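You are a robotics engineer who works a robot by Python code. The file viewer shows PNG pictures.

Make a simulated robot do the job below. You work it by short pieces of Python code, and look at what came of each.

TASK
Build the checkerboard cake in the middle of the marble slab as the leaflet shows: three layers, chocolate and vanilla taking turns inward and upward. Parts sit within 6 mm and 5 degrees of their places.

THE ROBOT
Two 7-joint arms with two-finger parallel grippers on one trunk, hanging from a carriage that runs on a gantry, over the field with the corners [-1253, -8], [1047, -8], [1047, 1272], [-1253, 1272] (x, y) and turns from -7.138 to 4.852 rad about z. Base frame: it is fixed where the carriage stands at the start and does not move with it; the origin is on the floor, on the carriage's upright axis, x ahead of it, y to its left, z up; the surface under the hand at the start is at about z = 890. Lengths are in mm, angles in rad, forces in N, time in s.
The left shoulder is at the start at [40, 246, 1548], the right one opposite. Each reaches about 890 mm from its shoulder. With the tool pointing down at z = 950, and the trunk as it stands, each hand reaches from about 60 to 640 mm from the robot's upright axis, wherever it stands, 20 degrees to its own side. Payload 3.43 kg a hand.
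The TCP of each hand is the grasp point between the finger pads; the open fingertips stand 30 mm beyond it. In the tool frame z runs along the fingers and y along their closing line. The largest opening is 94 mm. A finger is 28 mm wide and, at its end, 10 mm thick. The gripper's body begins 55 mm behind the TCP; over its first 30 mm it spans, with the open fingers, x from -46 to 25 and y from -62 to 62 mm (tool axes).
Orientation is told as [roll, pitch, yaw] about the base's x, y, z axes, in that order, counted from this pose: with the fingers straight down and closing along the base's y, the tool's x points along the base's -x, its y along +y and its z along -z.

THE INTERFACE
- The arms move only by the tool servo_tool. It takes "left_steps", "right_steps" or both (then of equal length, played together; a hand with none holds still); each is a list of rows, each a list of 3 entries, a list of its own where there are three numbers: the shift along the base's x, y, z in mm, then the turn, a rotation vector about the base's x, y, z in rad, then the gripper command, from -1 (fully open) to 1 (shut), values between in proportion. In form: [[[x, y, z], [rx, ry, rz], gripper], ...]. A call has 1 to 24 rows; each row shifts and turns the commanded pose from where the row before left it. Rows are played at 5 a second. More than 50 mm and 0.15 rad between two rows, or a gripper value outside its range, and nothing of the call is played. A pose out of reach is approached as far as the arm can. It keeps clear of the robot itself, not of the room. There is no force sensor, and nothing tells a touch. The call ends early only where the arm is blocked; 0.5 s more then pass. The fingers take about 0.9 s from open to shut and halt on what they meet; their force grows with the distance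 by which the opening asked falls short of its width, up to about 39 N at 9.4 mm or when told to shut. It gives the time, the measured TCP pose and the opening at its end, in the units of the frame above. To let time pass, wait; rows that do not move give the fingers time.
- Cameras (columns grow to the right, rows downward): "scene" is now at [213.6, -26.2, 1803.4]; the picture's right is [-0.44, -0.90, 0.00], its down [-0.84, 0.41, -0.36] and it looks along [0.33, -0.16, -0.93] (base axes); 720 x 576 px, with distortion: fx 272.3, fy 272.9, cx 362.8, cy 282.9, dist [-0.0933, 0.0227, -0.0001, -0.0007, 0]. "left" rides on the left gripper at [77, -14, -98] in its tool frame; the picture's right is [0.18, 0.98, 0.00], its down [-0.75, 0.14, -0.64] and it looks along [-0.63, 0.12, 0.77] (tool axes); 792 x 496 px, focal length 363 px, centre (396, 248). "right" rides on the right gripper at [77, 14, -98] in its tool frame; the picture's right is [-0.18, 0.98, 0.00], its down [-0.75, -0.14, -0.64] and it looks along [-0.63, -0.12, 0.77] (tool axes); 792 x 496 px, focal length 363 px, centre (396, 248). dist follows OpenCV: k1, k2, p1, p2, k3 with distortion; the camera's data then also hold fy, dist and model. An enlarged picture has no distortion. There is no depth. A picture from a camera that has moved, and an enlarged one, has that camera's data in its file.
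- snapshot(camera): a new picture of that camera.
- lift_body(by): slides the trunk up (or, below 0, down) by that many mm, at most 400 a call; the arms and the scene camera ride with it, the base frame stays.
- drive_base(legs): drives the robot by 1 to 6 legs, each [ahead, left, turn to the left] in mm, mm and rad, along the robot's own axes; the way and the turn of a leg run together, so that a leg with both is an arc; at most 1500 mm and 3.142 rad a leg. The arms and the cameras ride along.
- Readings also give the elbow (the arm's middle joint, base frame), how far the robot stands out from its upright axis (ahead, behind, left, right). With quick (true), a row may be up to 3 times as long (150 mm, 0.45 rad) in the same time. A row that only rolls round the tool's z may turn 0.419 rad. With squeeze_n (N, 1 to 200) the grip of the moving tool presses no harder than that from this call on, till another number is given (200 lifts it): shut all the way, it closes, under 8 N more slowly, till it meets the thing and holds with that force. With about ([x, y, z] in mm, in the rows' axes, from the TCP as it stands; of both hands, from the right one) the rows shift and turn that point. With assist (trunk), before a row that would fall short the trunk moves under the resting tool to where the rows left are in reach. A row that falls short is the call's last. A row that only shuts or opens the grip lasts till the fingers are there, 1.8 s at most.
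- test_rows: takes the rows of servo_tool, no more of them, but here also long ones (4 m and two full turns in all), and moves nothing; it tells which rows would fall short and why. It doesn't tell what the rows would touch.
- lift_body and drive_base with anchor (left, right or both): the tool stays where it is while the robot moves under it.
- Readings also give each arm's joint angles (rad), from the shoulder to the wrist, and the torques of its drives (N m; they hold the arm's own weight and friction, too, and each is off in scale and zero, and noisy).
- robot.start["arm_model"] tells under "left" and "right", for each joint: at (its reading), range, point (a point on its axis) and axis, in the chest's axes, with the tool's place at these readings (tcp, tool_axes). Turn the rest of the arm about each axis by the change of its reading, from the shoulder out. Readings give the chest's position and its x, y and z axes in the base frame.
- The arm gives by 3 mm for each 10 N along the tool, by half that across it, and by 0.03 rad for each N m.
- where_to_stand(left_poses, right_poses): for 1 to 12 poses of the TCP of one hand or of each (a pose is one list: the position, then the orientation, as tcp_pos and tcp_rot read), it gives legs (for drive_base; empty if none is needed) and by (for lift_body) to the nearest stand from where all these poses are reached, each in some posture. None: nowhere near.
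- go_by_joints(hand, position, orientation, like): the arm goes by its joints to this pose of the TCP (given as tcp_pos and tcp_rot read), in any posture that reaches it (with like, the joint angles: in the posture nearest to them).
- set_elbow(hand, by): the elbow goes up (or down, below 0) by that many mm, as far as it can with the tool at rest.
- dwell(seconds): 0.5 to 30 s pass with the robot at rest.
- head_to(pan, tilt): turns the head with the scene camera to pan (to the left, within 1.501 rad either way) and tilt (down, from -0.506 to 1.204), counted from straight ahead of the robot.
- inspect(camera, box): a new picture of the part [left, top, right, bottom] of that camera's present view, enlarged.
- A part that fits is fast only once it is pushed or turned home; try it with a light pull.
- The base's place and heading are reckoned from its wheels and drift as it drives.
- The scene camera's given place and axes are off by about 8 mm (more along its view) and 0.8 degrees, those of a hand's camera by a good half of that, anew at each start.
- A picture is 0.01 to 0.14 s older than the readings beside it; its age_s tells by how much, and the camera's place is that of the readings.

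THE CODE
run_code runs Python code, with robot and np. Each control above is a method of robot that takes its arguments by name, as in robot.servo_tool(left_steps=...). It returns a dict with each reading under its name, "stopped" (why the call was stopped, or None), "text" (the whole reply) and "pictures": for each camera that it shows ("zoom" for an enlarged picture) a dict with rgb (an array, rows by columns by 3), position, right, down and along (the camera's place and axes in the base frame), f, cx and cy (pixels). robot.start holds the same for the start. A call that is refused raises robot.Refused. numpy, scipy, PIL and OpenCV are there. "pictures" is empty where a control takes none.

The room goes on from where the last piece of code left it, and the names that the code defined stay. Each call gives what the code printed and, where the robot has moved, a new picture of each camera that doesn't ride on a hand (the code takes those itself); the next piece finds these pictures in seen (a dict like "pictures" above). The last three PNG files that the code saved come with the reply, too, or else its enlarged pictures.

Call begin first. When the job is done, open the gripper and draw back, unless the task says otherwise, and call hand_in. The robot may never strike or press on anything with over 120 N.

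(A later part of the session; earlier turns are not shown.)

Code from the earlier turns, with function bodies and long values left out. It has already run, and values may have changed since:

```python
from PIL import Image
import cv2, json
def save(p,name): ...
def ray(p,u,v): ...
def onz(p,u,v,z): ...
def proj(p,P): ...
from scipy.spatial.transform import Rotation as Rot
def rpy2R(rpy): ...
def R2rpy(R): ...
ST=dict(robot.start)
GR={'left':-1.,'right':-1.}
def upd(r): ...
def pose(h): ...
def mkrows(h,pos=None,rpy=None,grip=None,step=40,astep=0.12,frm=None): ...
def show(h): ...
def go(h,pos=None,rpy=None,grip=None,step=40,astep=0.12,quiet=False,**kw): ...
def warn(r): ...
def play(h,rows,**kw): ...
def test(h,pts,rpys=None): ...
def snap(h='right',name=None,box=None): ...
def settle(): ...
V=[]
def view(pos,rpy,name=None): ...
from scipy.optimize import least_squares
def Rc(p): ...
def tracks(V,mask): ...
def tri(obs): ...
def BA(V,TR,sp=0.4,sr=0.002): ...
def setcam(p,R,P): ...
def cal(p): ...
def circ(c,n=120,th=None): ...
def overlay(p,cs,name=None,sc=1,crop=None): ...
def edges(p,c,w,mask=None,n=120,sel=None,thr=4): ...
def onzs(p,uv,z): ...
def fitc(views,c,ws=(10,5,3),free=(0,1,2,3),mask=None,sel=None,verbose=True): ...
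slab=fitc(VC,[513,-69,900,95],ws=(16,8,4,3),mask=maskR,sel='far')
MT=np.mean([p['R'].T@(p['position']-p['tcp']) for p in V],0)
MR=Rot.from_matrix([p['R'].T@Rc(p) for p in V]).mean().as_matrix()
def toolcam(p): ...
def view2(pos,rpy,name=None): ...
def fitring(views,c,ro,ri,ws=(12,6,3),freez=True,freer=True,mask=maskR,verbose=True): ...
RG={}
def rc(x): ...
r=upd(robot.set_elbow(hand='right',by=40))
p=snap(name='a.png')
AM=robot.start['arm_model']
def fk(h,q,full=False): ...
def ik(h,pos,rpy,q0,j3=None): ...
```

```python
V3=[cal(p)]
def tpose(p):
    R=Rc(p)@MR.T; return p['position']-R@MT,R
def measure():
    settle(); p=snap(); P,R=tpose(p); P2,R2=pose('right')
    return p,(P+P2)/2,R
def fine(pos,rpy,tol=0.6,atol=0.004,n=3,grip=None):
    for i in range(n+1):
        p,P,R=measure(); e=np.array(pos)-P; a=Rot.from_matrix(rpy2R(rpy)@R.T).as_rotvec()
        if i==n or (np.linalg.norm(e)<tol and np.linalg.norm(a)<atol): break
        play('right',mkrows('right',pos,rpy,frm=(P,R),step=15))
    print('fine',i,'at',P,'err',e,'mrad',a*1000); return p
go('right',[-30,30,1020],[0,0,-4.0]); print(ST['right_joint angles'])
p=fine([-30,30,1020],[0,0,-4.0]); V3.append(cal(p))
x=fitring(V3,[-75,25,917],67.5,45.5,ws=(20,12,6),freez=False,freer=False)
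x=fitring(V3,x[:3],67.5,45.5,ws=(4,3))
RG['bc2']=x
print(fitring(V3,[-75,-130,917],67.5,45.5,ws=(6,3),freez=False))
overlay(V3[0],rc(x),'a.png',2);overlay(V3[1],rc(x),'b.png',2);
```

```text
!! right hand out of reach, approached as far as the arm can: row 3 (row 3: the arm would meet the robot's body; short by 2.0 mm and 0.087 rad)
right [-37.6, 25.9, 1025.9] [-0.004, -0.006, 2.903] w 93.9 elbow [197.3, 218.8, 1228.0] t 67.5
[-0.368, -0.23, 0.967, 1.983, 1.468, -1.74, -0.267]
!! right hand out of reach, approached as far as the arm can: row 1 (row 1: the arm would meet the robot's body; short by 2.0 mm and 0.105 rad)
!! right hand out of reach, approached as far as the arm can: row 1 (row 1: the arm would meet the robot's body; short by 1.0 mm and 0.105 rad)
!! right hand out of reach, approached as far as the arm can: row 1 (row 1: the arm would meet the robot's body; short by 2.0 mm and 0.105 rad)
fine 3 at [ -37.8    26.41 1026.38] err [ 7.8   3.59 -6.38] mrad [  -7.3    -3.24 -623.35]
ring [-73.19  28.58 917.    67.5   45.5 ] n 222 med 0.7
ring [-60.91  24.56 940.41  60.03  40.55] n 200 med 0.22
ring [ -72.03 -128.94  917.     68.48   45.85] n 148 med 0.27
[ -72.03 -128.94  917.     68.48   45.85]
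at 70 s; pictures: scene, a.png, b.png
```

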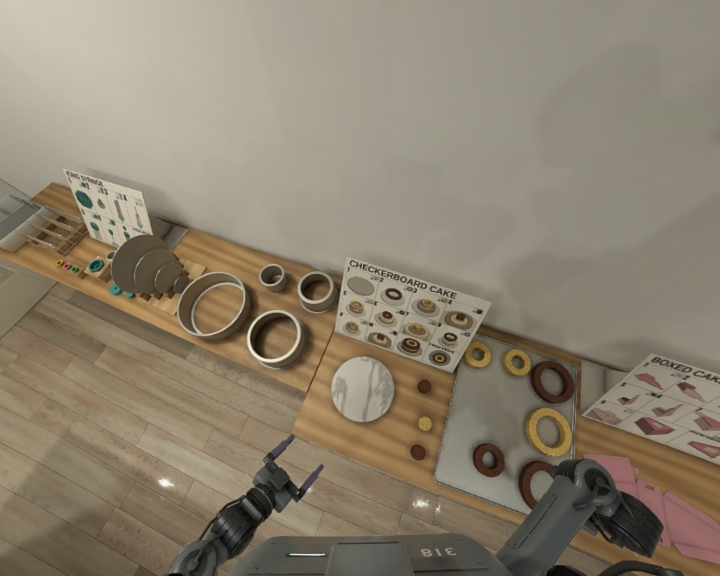

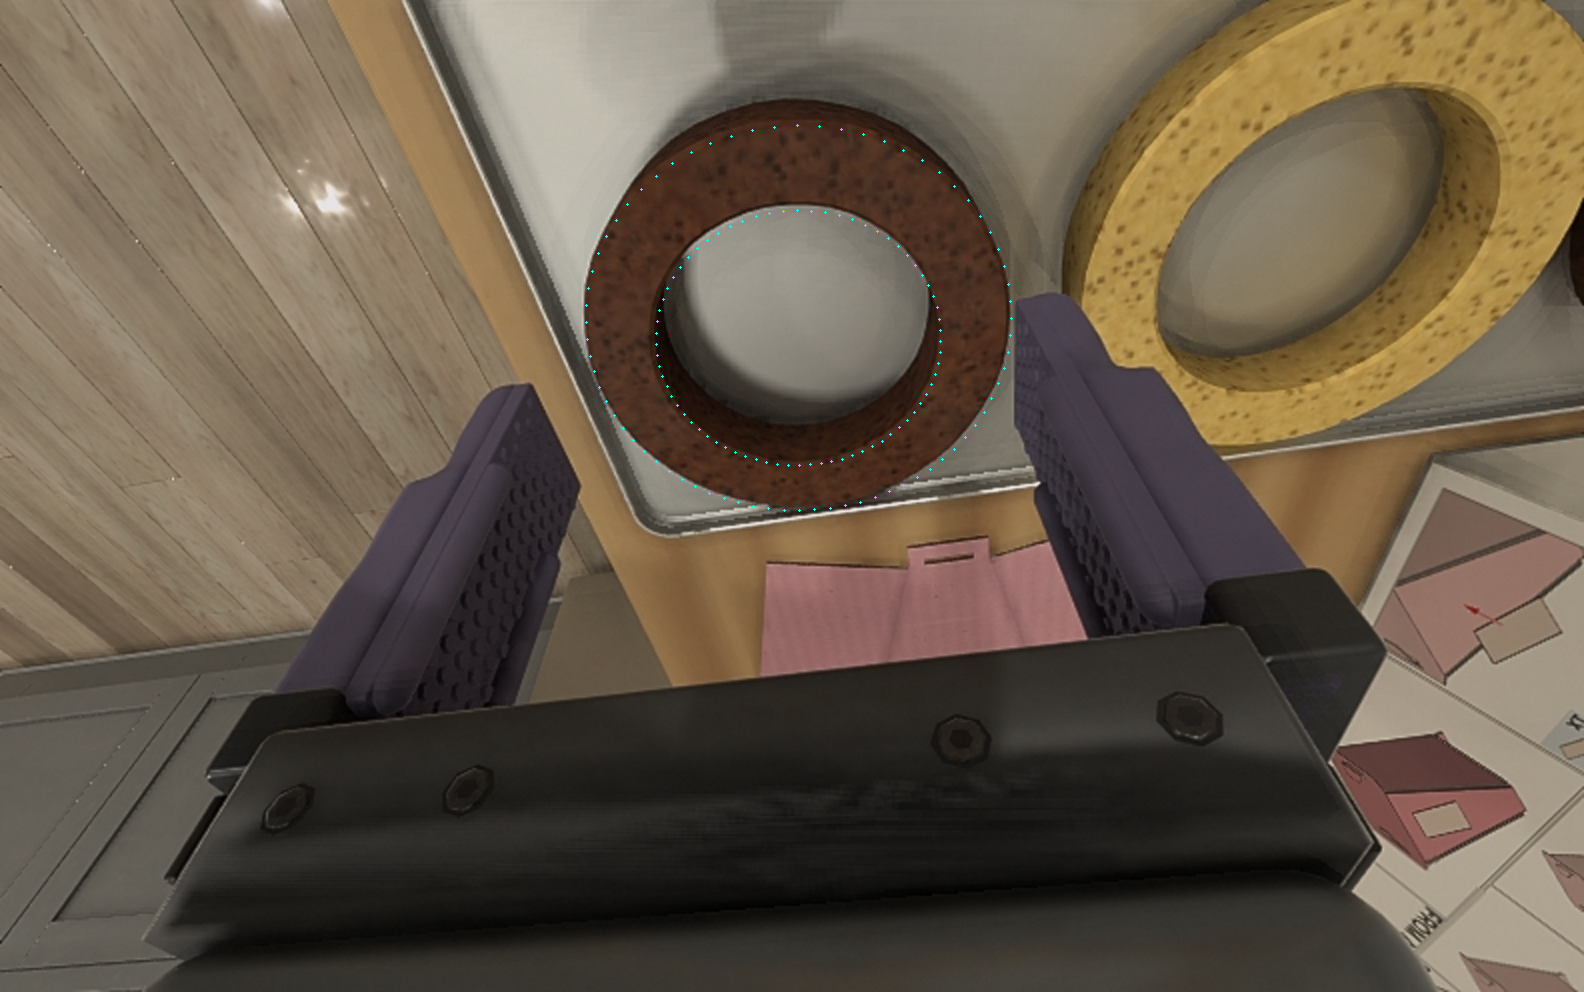

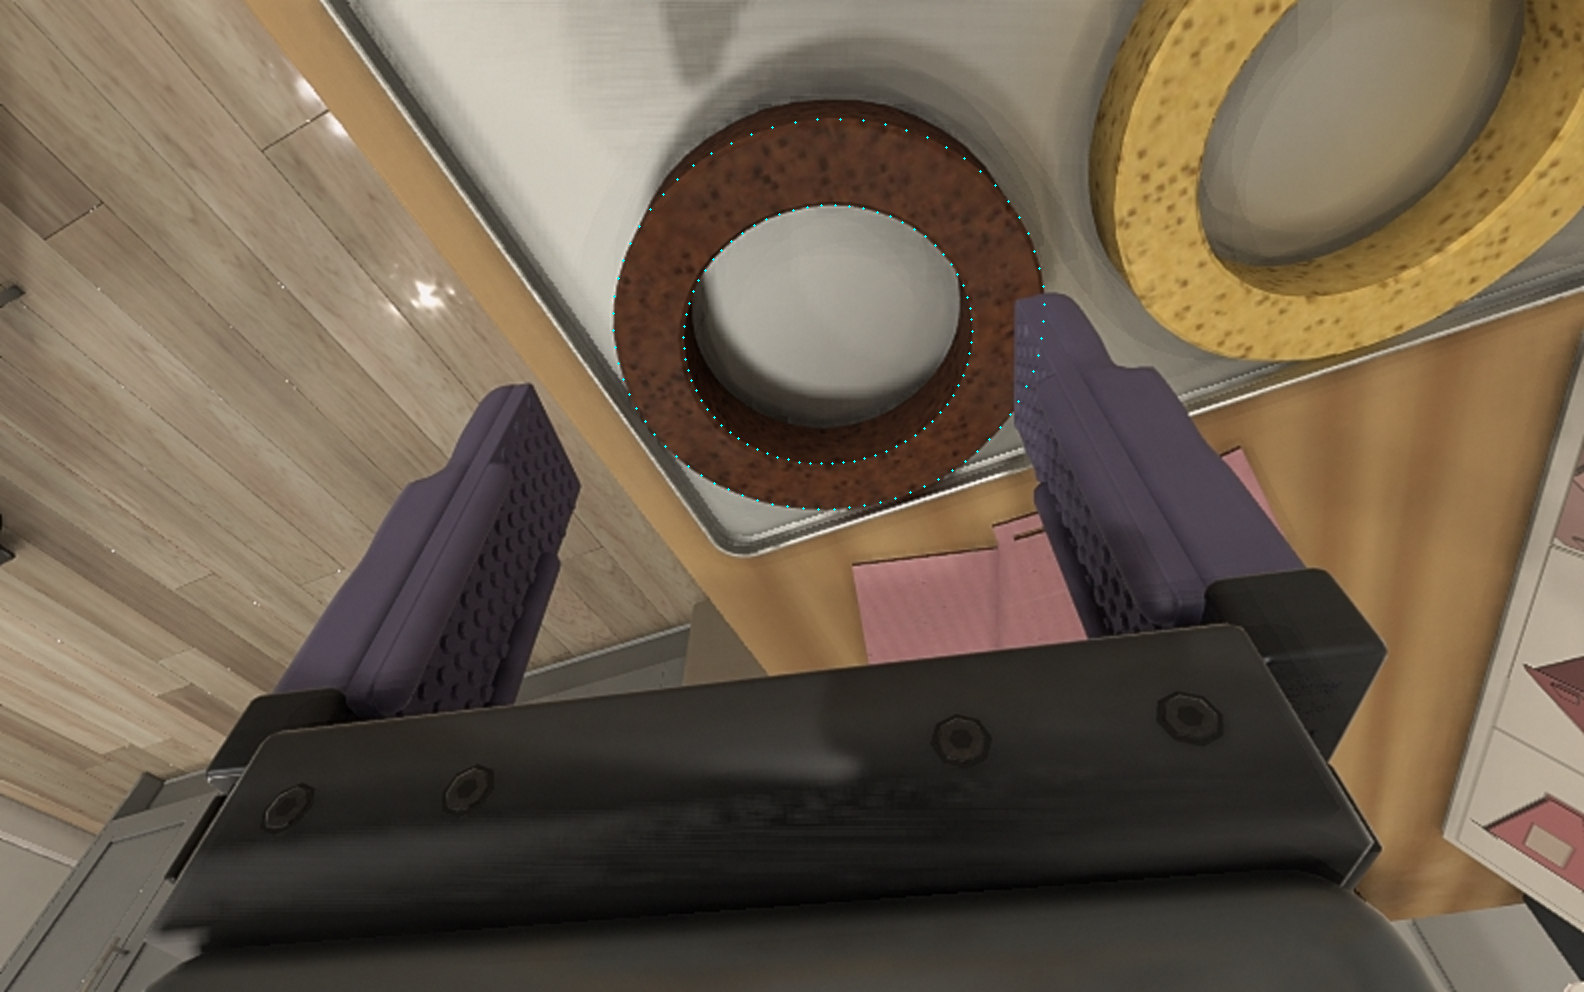

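```python
for pos,yaw in(([-32,62,1020],-4.0),([-32,62,930],-4.0),([-30,-30,1020],-3.6),([200,-110,1030],-2.7),([458,-52,1030],-1.9)):
    print(pos)
    for j5 in(-1,-0.5,0,0.5,1):
        best=None
        for j3 in(-0.8,0,0.8,1.4):
            lo,hi=np.array(AM['right']['range']).T;Rt=rpy2R([0,0,yaw]);q0=np.array([-0.2,0,j3,2,j5,-1.7,1.3-j5])
            def res(q):
                P,R=fk('right',q);return np.r_[P-pos,300*Rot.from_matrix(R@Rt.T).as_rotvec(),100*(q[4]-j5)]
            s=least_squares(res,q0,bounds=(lo,hi))
            if best is None or s.cost<best.cost-1e-3: best=s
        print(best.x,round(best.cost,1),fk('right',best.x,True)[2][3])
```

```text
[-32, 62, 1020]
[ 0.28 -0.36  2.16  2.05 -1.   -1.62  1.68] 0.0 [ 300.61   69.53 1230.94]
[ 0.25 -0.4   2.06  2.06 -0.54 -1.62  1.32] 76.1 [ 309.09   78.36 1233.34]
[ 0.19 -0.4   1.91  2.04 -0.05 -1.64  0.96] 362.1 [ 301.21   94.19 1229.56]
[-0.05 -0.4   1.53  2.01  0.56 -1.66  0.7 ] 358.9 [ 276.96  153.13 1225.59]
[-0.17 -0.4   1.32  2.02  1.04 -1.65  0.42] 33.8 [ 266.45  183.19 1228.88]
[-32, 62, 930]
[-0.69 -0.16  1.02  1.73 -1.   -0.97  2.76] 0.0 [ 138.5   301.44 1277.22]
[-0.04 -0.4   1.73  1.75 -0.53 -1.35  1.59] 88.8 [ 275.57  157.75 1225.95]
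[ 0.14 -0.4   1.84  1.77  0.02 -1.37  0.95] 105.7 [ 295.86  106.51 1227.58]
[ 0.23 -0.4   1.83  1.79  0.5  -1.32  0.49] 0.0 [ 304.66   78.81 1231.61]
[ 0.55 -0.12  2.18  1.73  1.   -1.11 -0.38] 0.0 [ 255.74  -44.28 1250.62]
[-30, -30, 1020]
[ 0.13 -0.34  1.76  1.98 -1.   -1.65  1.65] 0.0 [ 277.99   96.98 1222.01]
[ 0.02 -0.4   1.56  2.01 -0.5  -1.62  1.33] 0.0 [ 284.57  133.13 1225.33]
[-0.09 -0.4   1.36  2.02  0.   -1.62  1.02] 3.4 [ 275.03  159.96 1226.19]
[-0.17 -0.37  1.18  2.02  0.5  -1.62  0.69] 0.0 [ 257.55  177.73 1225.45]
[-0.25 -0.27  1.    1.98  1.   -1.65  0.38] 0.0 [ 222.02  187.92 1222.01]
[200, -110, 1030]
[-0.35 -0.35  0.63  2.09 -1.   -1.64  1.79] 0.0 [ 245.57  219.85 1235.67]
[-0.47 -0.25  0.43  2.13 -0.5  -1.6   1.5 ] 0.0 [ 208.83  244.32 1240.9 ]
[-0.52 -0.15  0.25  2.14  0.   -1.59  1.2 ] 0.0 [ 175.04  251.   1243.32]
[-0.53 -0.03  0.09  2.13  0.5  -1.6   0.9 ] 0.0 [ 142.48  239.75 1240.9 ]
[-0.48  0.1  -0.07  2.09  1.   -1.64  0.61] 0.0 [ 109.48  210.48 1235.66]
[458, -52, 1030]
[-0.22 -0.06 -0.35  1.85 -1.   -1.73  2.02] 0.0 [ 198.99  157.76 1213.86]
[-0.22  0.06 -0.51  1.9  -0.5  -1.69  1.7 ] 0.0 [ 163.33  145.92 1212.56]
[-0.18  0.15 -0.68  1.91  0.   -1.68  1.38] 0.0 [ 142.67  126.87 1212.63]
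[-0.1   0.21 -0.85  1.9   0.5  -1.69  1.07] 0.0 [ 136.9    99.36 1212.55]
[ 0.02  0.23 -1.04  1.85  1.   -1.73  0.75] 0.0 [ 145.03   62.69 1213.84]
at 70 s; pictures: none, as the robot has not moved
```

```python
def J(): print('j',ST['right_joint angles'],'base',ST['robot x, y, heading'],'chest z',ST['chest position'][2])
go('right',[-30,0,1025],[0,0,-2.0]);J()
go('right',[-30,0,1025],[0,0,-1.1]);J()
r=upd(robot.drive_base(legs=[[0,0,-0.62]],anchor='right'));warn(r);show('right');show('left');J()
go('right',[-40,60,1000],[0,0,-0.6]);J()
p=fine([-40,60,1000],[0,0,-0.6]);p=cal(p)
x=fitring([p],[-73,28,917],67.5,45.5,ws=(16,10,5),freez=False,freer=False)
x=fitring([p],x[:3],67.5,45.5,ws=(3,3),freez=False)
overlay(p,rc(x),'a.png',2);
```

```text
right [-28.5, 1.8, 1025.0] [0.004, -0.002, -2.003] w 93.9 elbow [200.6, 212.4, 1227.7] t 73.2
j [-0.351, -0.225, 0.925, 1.991, 1.37, -1.726, -1.508] base [400.7, 224.7, -1.202] chest z 1548.5
right [-30.6, 0.7, 1025.0] [0.002, 0.006, -1.093] w 93.9 elbow [200.4, 210.4, 1226.1] t 75.1
j [-0.349, -0.225, 0.922, 1.988, 1.342, -1.719, -2.386] base [400.7, 224.7, -1.202] chest z 1548.4
right [-27.5, -5.0, 1025.6] [0.003, 0.007, -1.091] w 93.9 elbow [110.3, 291.3, 1213.3] t 80.4
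left [531.5, 67.0, 1024.1] [-0.005, -0.906, -2.528] w 94.1 elbow [805.9, 366.0, 1384.4] t 80.4
j [-0.19, 0.154, 0.003, 1.834, 1.093, -1.737, -1.782] base [401.5, 228.9, -1.816] chest z 1548.6
right [-37.7, 59.4, 999.2] [0.001, -0.005, -0.605] w 93.9 elbow [191.4, 311.0, 1214.3] t 81.7
j [-0.3, -0.094, 0.318, 1.894, 0.829, -1.585, -2.372] base [401.5, 228.9, -1.816] chest z 1548.6
fine 3 at [ -40.73   59.5  1000.94] err [ 0.73  0.5  -0.94] mrad [ 0.72 -2.83  3.02]
ring [-74.06  25.4  917.    67.5   45.5 ] n 114 med 0.39
ring [-74.07  25.   917.    68.02  45.9 ] n 113 med 0.11
at 85 s; pictures: scene, a.png
```

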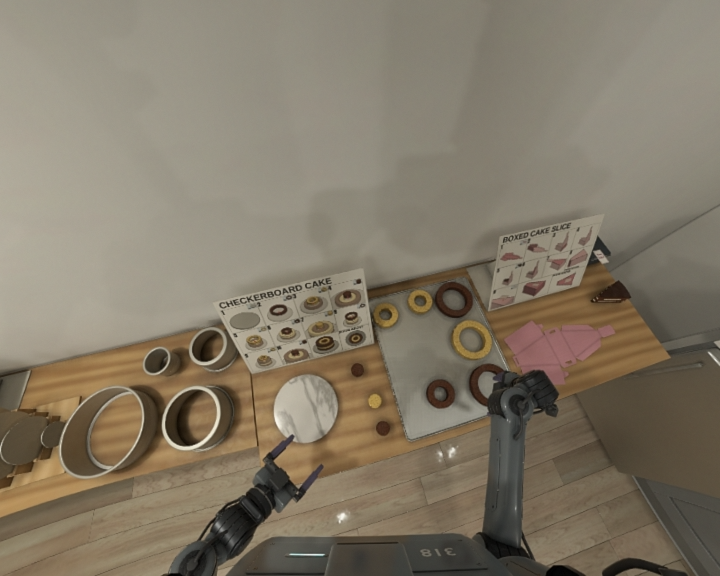

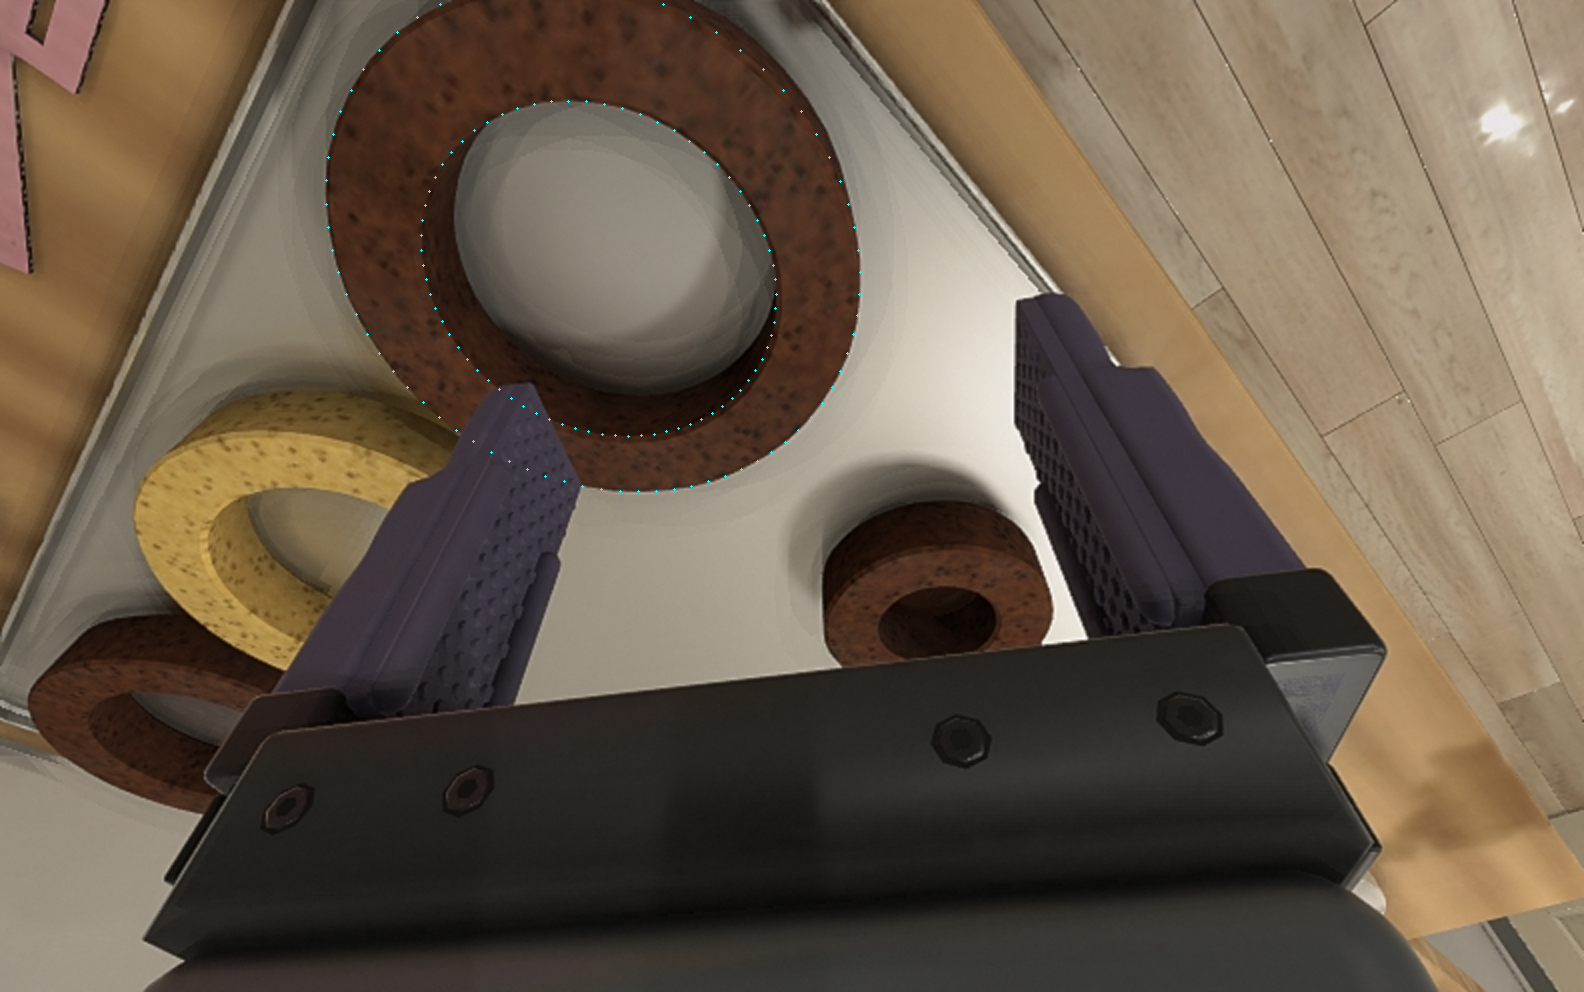

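```python
print(onz(p,450,47,903),onz(p,520,140,903))
def gcmd(w): return float(np.clip(1-2*w/94,-1,1))
def ty(yaw): return np.array([-np.sin(yaw),np.cos(yaw)])
def grip(g,**kw):
    r=play('right',[[[0,0,0],[0,0,0],g]],**kw); settle(); print('width',ST['right_gripper_width'])
yaw=-1.1; c=x[:2].copy(); G=c+55.85*ty(yaw)
go('right',[G[0],G[1],965],[0,0,yaw],grip=gcmd(44),step=20);J()
p=cal(fine([G[0],G[1],962],[0,0,yaw],tol=0.9,n=2))
def fmask(w,cam=None):
    # mask of the right gripper for opening w
    m=np.full((496,792),255,np.uint8);q=toolcam(V[3])
    for s in(-1,1):
        pts=[[xx,s*(w/2+yy),zz] for xx in(-15,18) for yy,zz in((-2,31),(12,31),(19,10),(-2,-45),(24,-45))]
        cv2.fillConvexPoly(m,cv2.convexHull(proj(q,pts).astype(np.int32)),0)
    cv2.fillPoly(m,[np.array([[0,496],[60,470],[95,365],[130,340],[660,280],[702,320],[700,440],[730,496]])],0)
    return m
m=fmask(ST['right_gripper_width'])
x=fitring([p],[c[0],c[1],917],68,45.9,ws=(8,5,3),freez=False,mask=m)
im=overlay(p,rc(x),None,2); im[cv2.resize(m,None,fx=2,fy=2)==0]//=2; Image.fromarray(im).save('a.png'); show('right')
```

```text
[-51.88 110.24 903.  ] [ 12.1  108.25 903.  ]
right [-25.5, 49.9, 965.1] [0.004, -0.001, -1.095] w 44.2 elbow [213.5, 272.6, 1216.6] t 86.6
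j [-0.195, -0.197, 0.367, 1.759, 1.033, -1.445, -2.149] base [401.5, 228.9, -1.816] chest z 1548.9
fine 2 at [-24.79  50.83 961.22] err [ 0.49 -0.5   0.78] mrad [-4.02 -6.58 -1.1 ]
ring [-74.38  25.07 917.    68.23  46.17] n 108 med 0.09
right [-25.1, 50.8, 960.8] [-0.003, 0.005, -1.099] w 44.2 elbow [217.8, 268.9, 1216.3] t 89.0
at 89 s; pictures: scene, a.png
```

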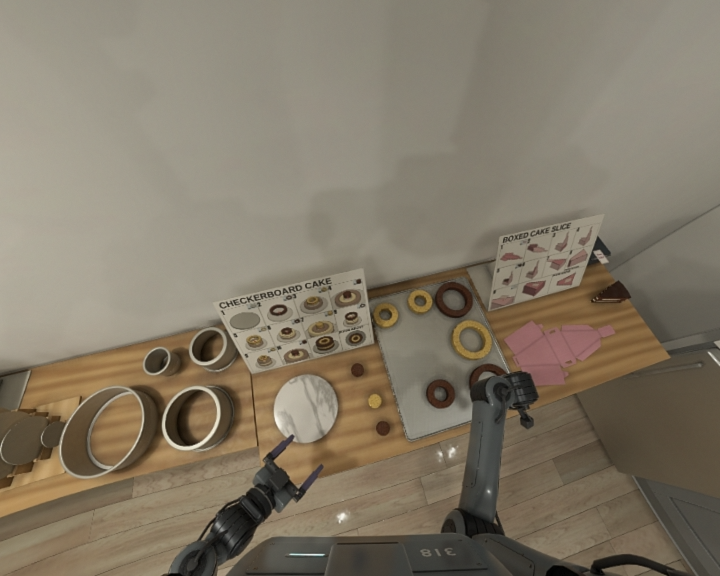

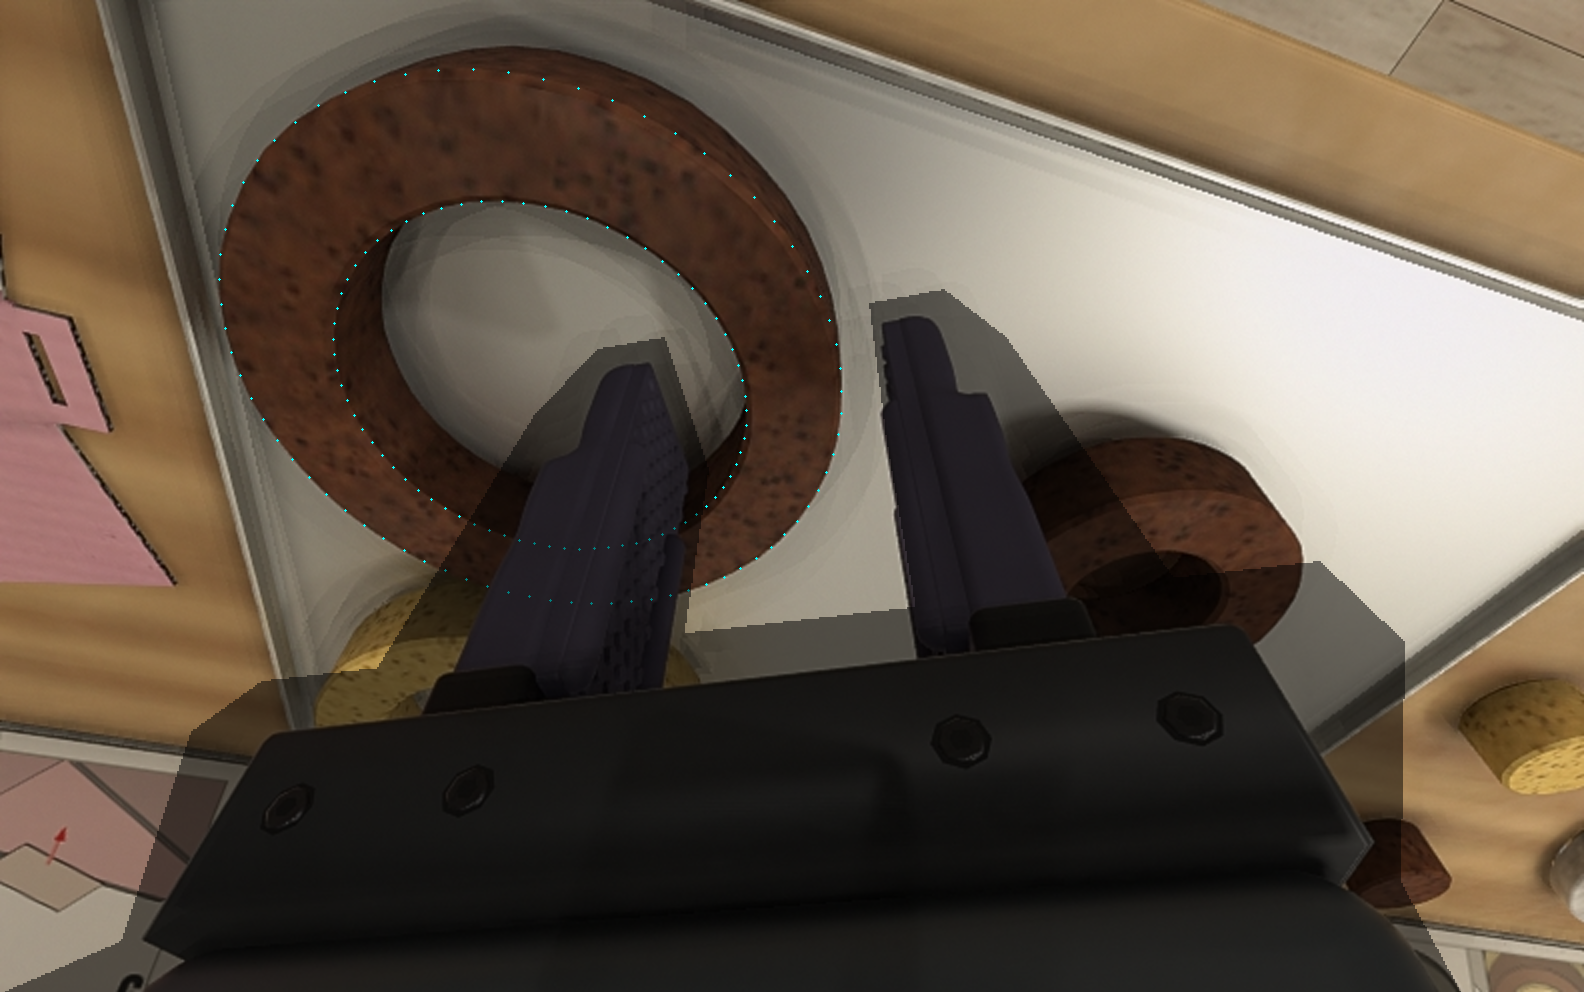

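```python
G=x[:2]+55.85*ty(yaw)
go('right',[G[0],G[1],930],[0,0,yaw],step=8);J()
p=cal(fine([G[0],G[1],929.5],[0,0,yaw],tol=1.0,atol=0.008,n=2))
grip(1.0,squeeze_n=14)
p1=cal(snap(name='a.png'))
go('right',[G[0],G[1],975],[0,0,yaw],step=10);settle();show('right')
p2=cal(snap(name='b.png'))
```

```text
right [-23.4, 50.1, 930.7] [-0.003, -0.001, -1.098] w 44.2 elbow [207.9, 312.7, 1218.4] t 91.4
j [-0.311, -0.15, 0.463, 1.731, -0.052, -1.382, -1.148] base [401.5, 228.9, -1.816] chest z 1548.2
fine 2 at [-24.22  50.33 929.01] err [-0.39  0.07  0.49] mrad [-5.17  0.92 -0.98]
width 23.4
right [-26.3, 50.5, 975.3] [0.012, -0.004, -1.101] w 23.4 elbow [216.0, 314.0, 1219.1] t 98.3
right [-26.3, 50.8, 975.0] [0.012, -0.002, -1.101] w 23.4 elbow [217.4, 309.8, 1218.1] t 98.8
at 99 s; pictures: scene, a.png, b.png
```

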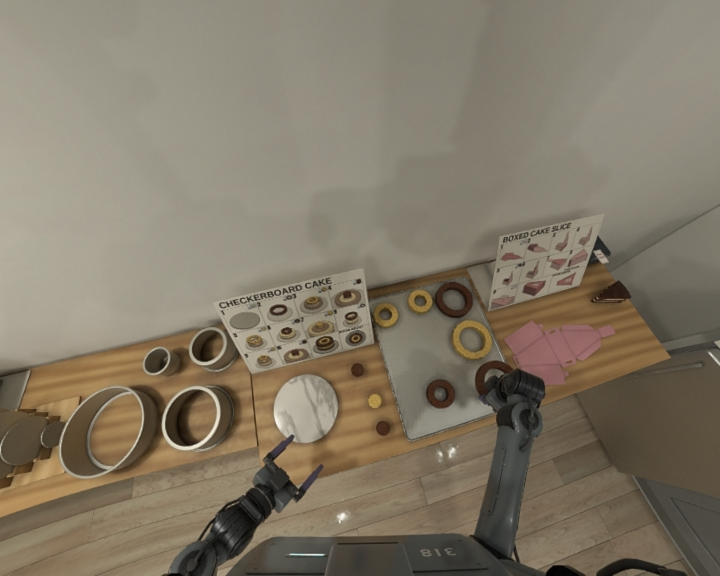

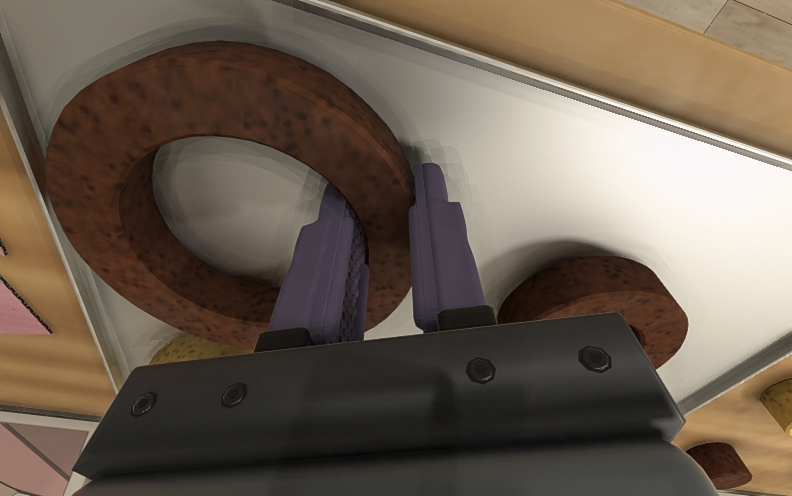

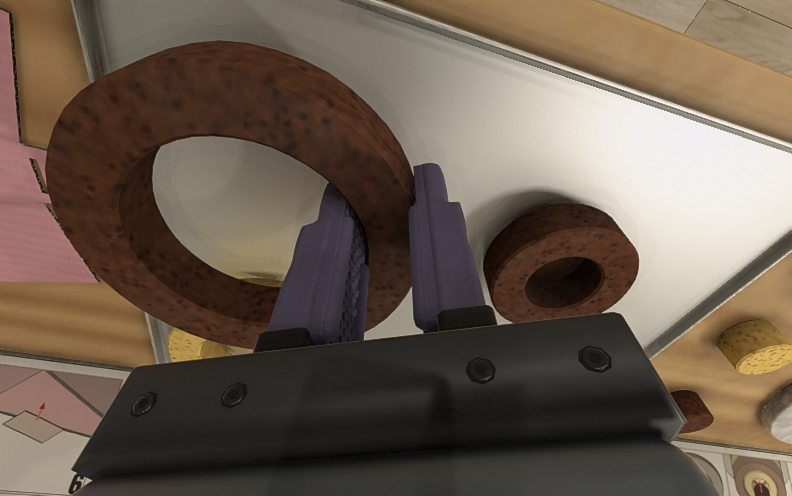

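```python
def intool(p,X):
    # world point -> tool frame, by way of the calibrated camera
    q=toolcam(p); return q['position']+Rc(q)@(Rc(p).T@(np.array(X)-p['position']))
m=fmask(23.4)
xh=fitring([p1],[x[0],x[1],917.3],68,46,ws=(8,5,3),freez=False,mask=m)
HT=intool(p1,xh[:3]); HN=intool(p1,xh[:3]+[0,0,1])-HT; print('ring top centre in tool',HT,'normal',HN*1000)
go('right',[G[0],G[1],1005],[0,0,yaw],step=20)
r=upd(robot.drive_base(legs=[[0,0,0.62]]));warn(r);show('right');show('left');J()
go('right',[220,-70,1005],[0,0,-0.1],step=30);J()
go('right',[400,-40,1005],[0,0,0.8],step=30);J()
C=slab[:2].copy()
go('right',[470,-28,1005],[0,0,0.9],step=30);J();settle()
p=cal(snap(name='a.png')); pl=snap('left','b.png')
```

```text
ring [-75.66  22.6  917.3   68.79  46.86] n 69 med 0.13
ring top centre in tool [ -1.3  -58.15  12.44] normal [   3.44    2.52 -999.99]
right [-24.1, 50.1, 1006.5] [-0.007, 0.004, -1.101] w 23.4 elbow [216.5, 321.3, 1219.0] t 99.5
right [158.7, -164.7, 1005.0] [-0.006, 0.004, -0.479] w 23.4 elbow [196.4, 194.7, 1224.1] t 101.6
left [600.5, 173.0, 1025.8] [-0.006, -0.907, -1.908] w 94.1 elbow [649.0, 581.1, 1381.4] t 101.6
j [-0.342, -0.175, 0.466, 1.963, -0.072, -1.578, -1.136] base [397.7, 229.3, -1.195] chest z 1548.2
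right [219.2, -72.3, 1005.1] [-0.001, -0.001, -0.096] w 23.4 elbow [159.8, 278.4, 1257.8] t 103.4
j [-0.642, -0.131, 0.201, 2.133, -0.19, -1.477, -1.14] base [397.7, 229.3, -1.195] chest z 1548.2
right [400.4, -40.8, 1005.3] [0.004, 0.006, 0.795] w 23.4 elbow [111.2, 164.8, 1219.8] t 105.5
j [-0.351, 0.183, -0.466, 1.976, -0.386, -1.585, -1.101] base [397.7, 229.3, -1.195] chest z 1548.2
right [469.3, -28.0, 1004.3] [0.001, -0.002, 0.901] w 23.4 elbow [149.0, 129.0, 1211.4] t 106.5
j [-0.202, 0.129, -0.639, 1.85, -0.394, -1.613, -1.051] base [397.7, 229.3, -1.195] chest z 1548.2
at 107 s; pictures: scene, a.png, b.png
```

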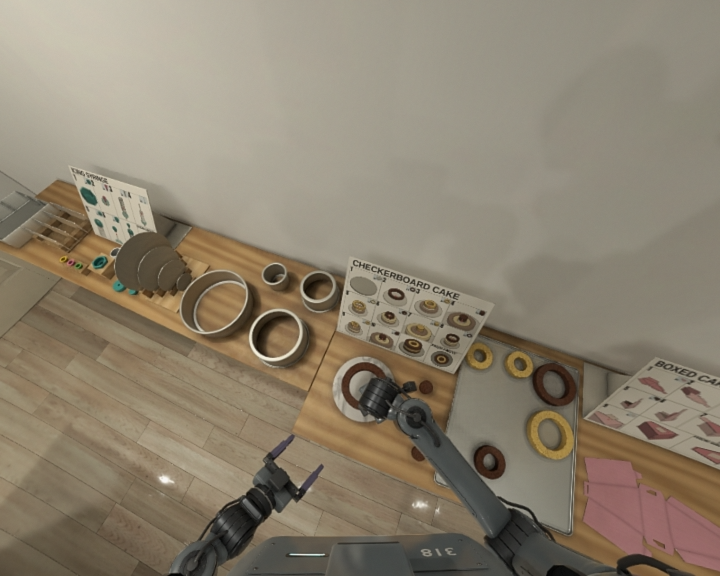

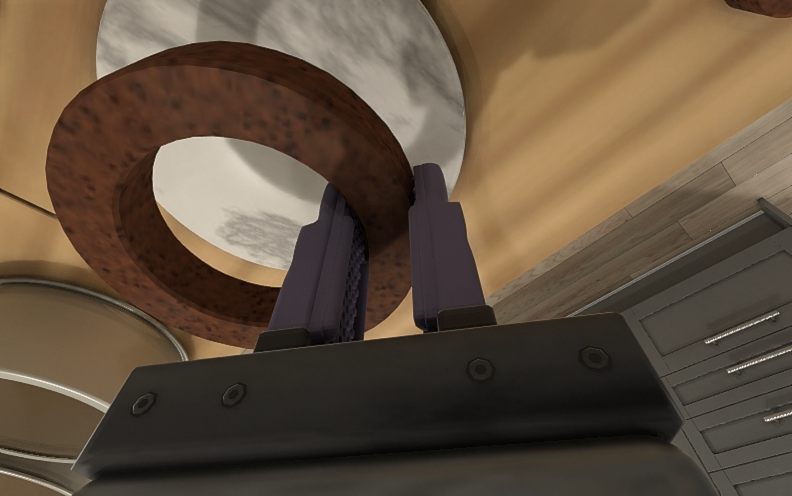

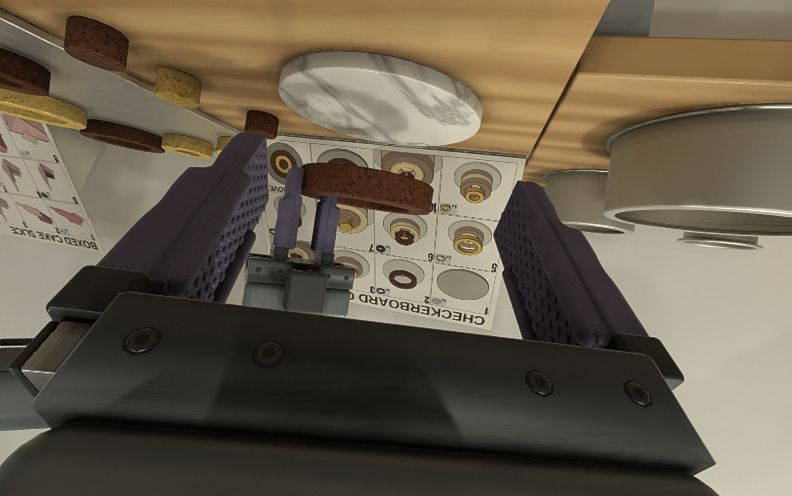

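```python
def heldmask(m,HT,ro,ri,h=26,pad=4):
    q=toolcam(V[3]);m=m.copy();mm=np.zeros_like(m)
    pts=np.vstack([circ([HT[0],HT[1],HT[2]+dz,ro]) for dz in(0,h)])
    cv2.fillConvexPoly(mm,cv2.convexHull(proj(q,pts).astype(np.int32)),255)
    if ri:
        a=np.zeros_like(m);b=np.zeros_like(m)
        cv2.fillPoly(a,[proj(q,circ([HT[0],HT[1],HT[2],ri])).astype(np.int32)],255);cv2.fillPoly(b,[proj(q,circ([HT[0],HT[1],HT[2]+h,ri])).astype(np.int32)],255)
        mm[(a>0)&(b>0)]=0
    m[cv2.dilate(mm,np.ones((2*pad+1,2*pad+1),np.uint8))>0]=0;return m
mh=heldmask(m,HT,68.8,46.8)
s=fitc([p],[slab[0],slab[1],904.4,100],ws=(14,8,4,3),free=(0,1),mask=mh,sel='far')
s2=fitc([p],s,ws=(3,),free=(0,1,2),mask=mh,sel='far')
# full cylinder fit of held ring: top far outer, top near inner, bottom near outer, bottom far inner
def fitfull(views,x,ws=(6,4,3),free=(0,1,2,3,4,5),masks=None):
    x=np.array(x,float);free=list(free) # cx cy ztop ro ri h
    for w in ws:
        E=[]
        for i,p in enumerate(views):
            mk=None if masks is None else masks[i]
            for k,b,sel in((3,0,'far'),(4,0,'near'),(3,1,'near'),(4,1,'far')):
                if x[k]>0: E.append((p,edges(p,[x[0],x[1],x[2]-b*x[5],x[k]],w,mk,sel=sel,n=180),k,b))
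        def res(y):
            c=x.copy();c[free]=y
            return np.concatenate([np.linalg.norm(onzs(p,e,c[2]-b*c[5])[:,:2]-c[:2],axis=1)-c[k] for p,e,k,b in E if len(e)])
        s=least_squares(res,x[free],loss='cauchy',f_scale=0.3);x[free]=s.x
    print('full',x,[len(e[1]) for e in E],'med',np.median(abs(res(s.x))).round(2));return x
xf=fitfull([p1],[*xh,25],free=(0,1,3,4,5),masks=[m])
im=overlay(p,[s],None,2);Image.fromarray(im).save('a.png')
def side(name,box=(270,30,500,230)):
    z=snap('left',box=box);Image.fromarray(z['rgb'][::-1,::-1]).save(name);return z
z=side('b.png',(270,140,450,250))
```

```text
fit [513.9  -64.54 904.4  100.  ] n 31 med 0.01
fit [513.95 -64.54 904.31 100.  ] n 31 med 0.06
full [-75.67  22.76 917.3   68.82  46.73  24.47] [67, 38, 42, 54] med 0.11
at 107 s; pictures: a.png, b.png
```

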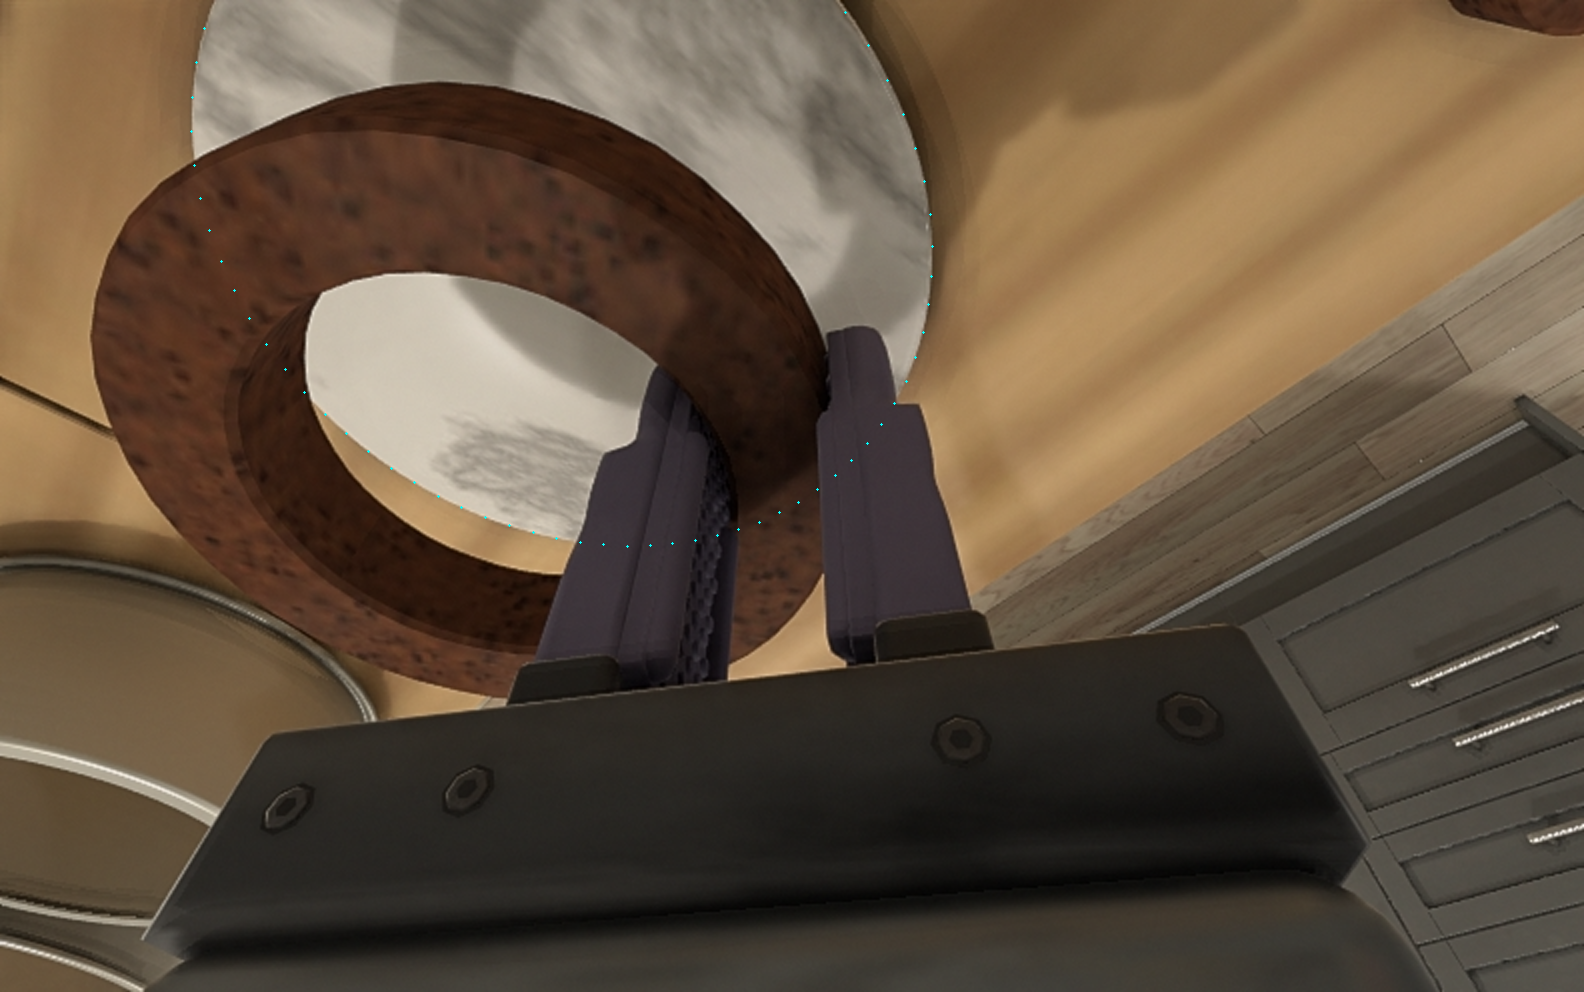

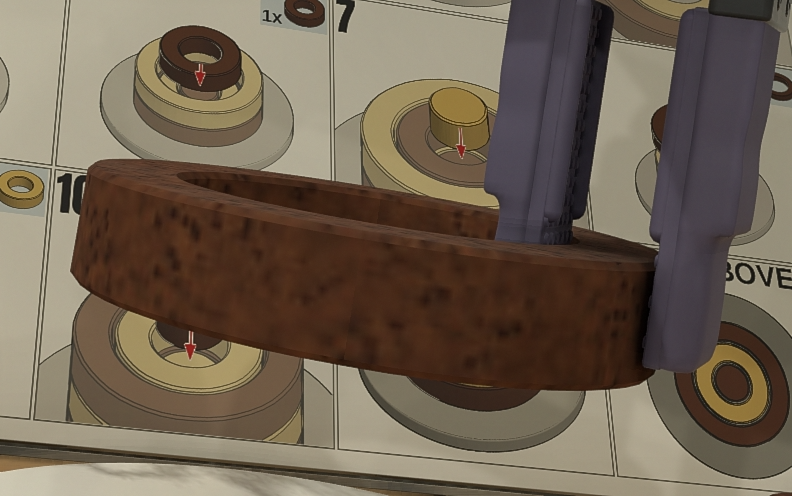

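```python
C=s[:2].copy(); HT=np.array([-0.4,-57.3,11.1]); yaw=0.9
def tcpfor(C,HT,yaw,z):
    o=rpy2R([0,0,yaw])@HT; return np.array([C[0]-o[0],C[1]-o[1],z])
def heldworld(p,HT):
    q=toolcam(p); return p['position']+Rc(p)@(Rc(q).T@(np.array(HT)-q['position']))
go('right',tcpfor(C,HT,yaw,950),[0,0,yaw],step=12)
p=cal(fine(tcpfor(C,HT,yaw,948),[0,0,yaw],tol=0.8,atol=0.005,n=2))
s=fitc([p],[C[0],C[1],904.4,100],ws=(6,4,3),free=(0,1),mask=mh,sel='far'); print('held',heldworld(p,HT))
overlay(p,[s],'a.png',1); z=side('b.png',(270,40,500,184))
```

```text
right [469.3, -26.5, 949.8] [0.001, -0.003, 0.901] w 23.4 elbow [144.7, 105.3, 1210.5] t 108.9
fine 2 at [469.92 -29.15 946.85] err [-1.15 -0.08  1.15] mrad [-1.66 -8.03 -1.37]
fit [513.57 -64.43 904.4  100.  ] n 21 med 0.1
held [514.22 -63.93 935.99]
at 112 s; pictures: scene, a.png, b.png
```

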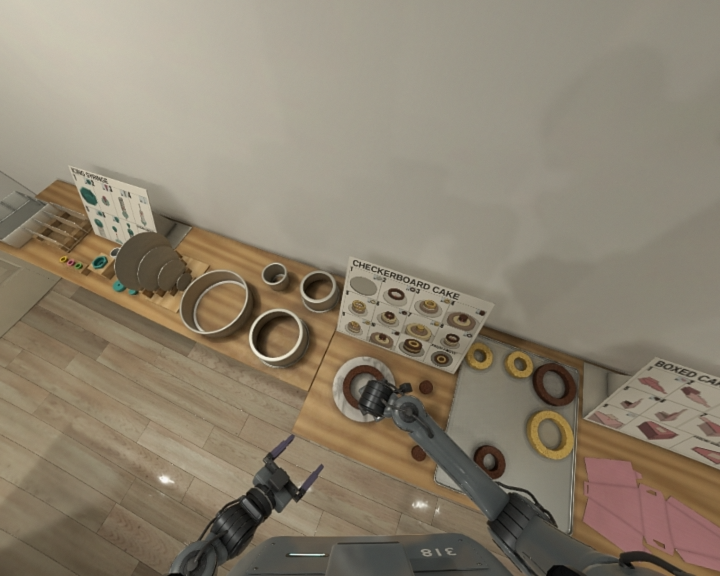

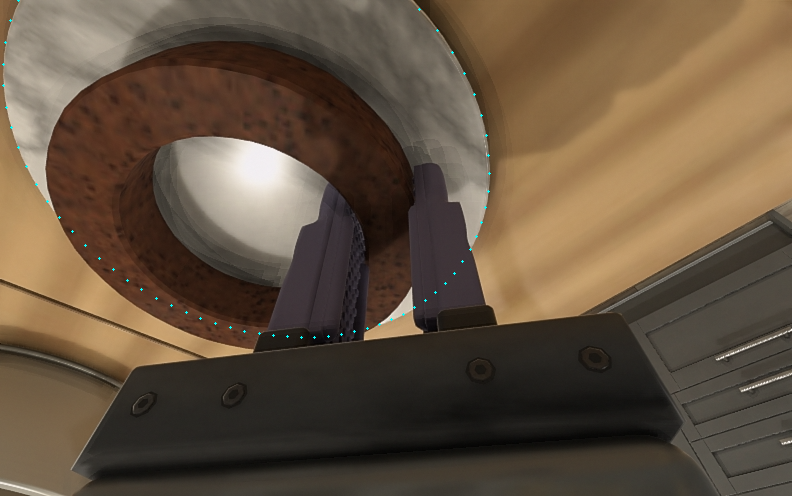

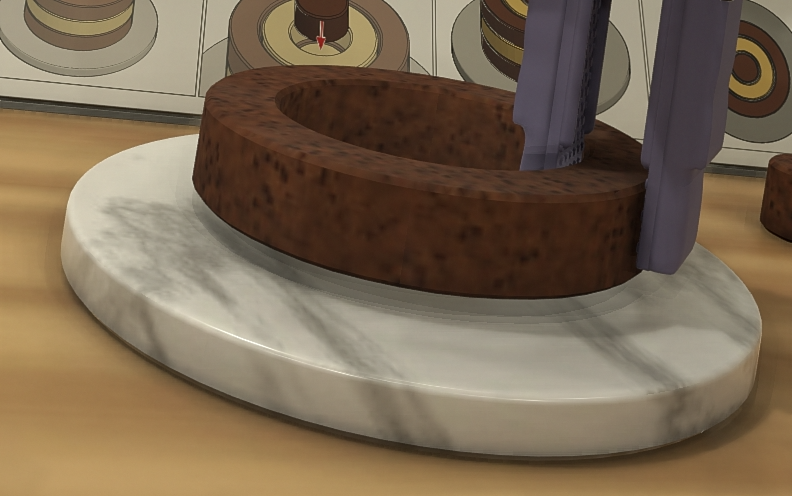

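```python
def rel(d,rv=(0,0,0),n=2,g=None):
    g=GR['right'] if g is None else g
    play('right',[[(np.array(d)/n).tolist(),(np.array(rv)/n).tolist(),g]]*n)
rel([-0.5,-0.4,-6.0],n=3)
p,P,R=measure();p=cal(p);print(P,R2rpy(R)*1000,'held',heldworld(p,HT),ST['right_joint torques'])
save(p,'a.png'); z=side('b.png',(270,40,500,184))
print(np.abs(p['rgb'][60:330,50:400].astype(int)-p1['rgb'][60:330,50:400]).mean())
```

```text
[468.3  -29.41 940.92] [  8.37   3.16 901.  ] held [512.98 -63.76 929.45] [5.19, -3.64, 0.81, 6.63, -0.06, -0.01, -0.01]
20.60677954144621
at 113 s; pictures: scene, a.png, b.png
```

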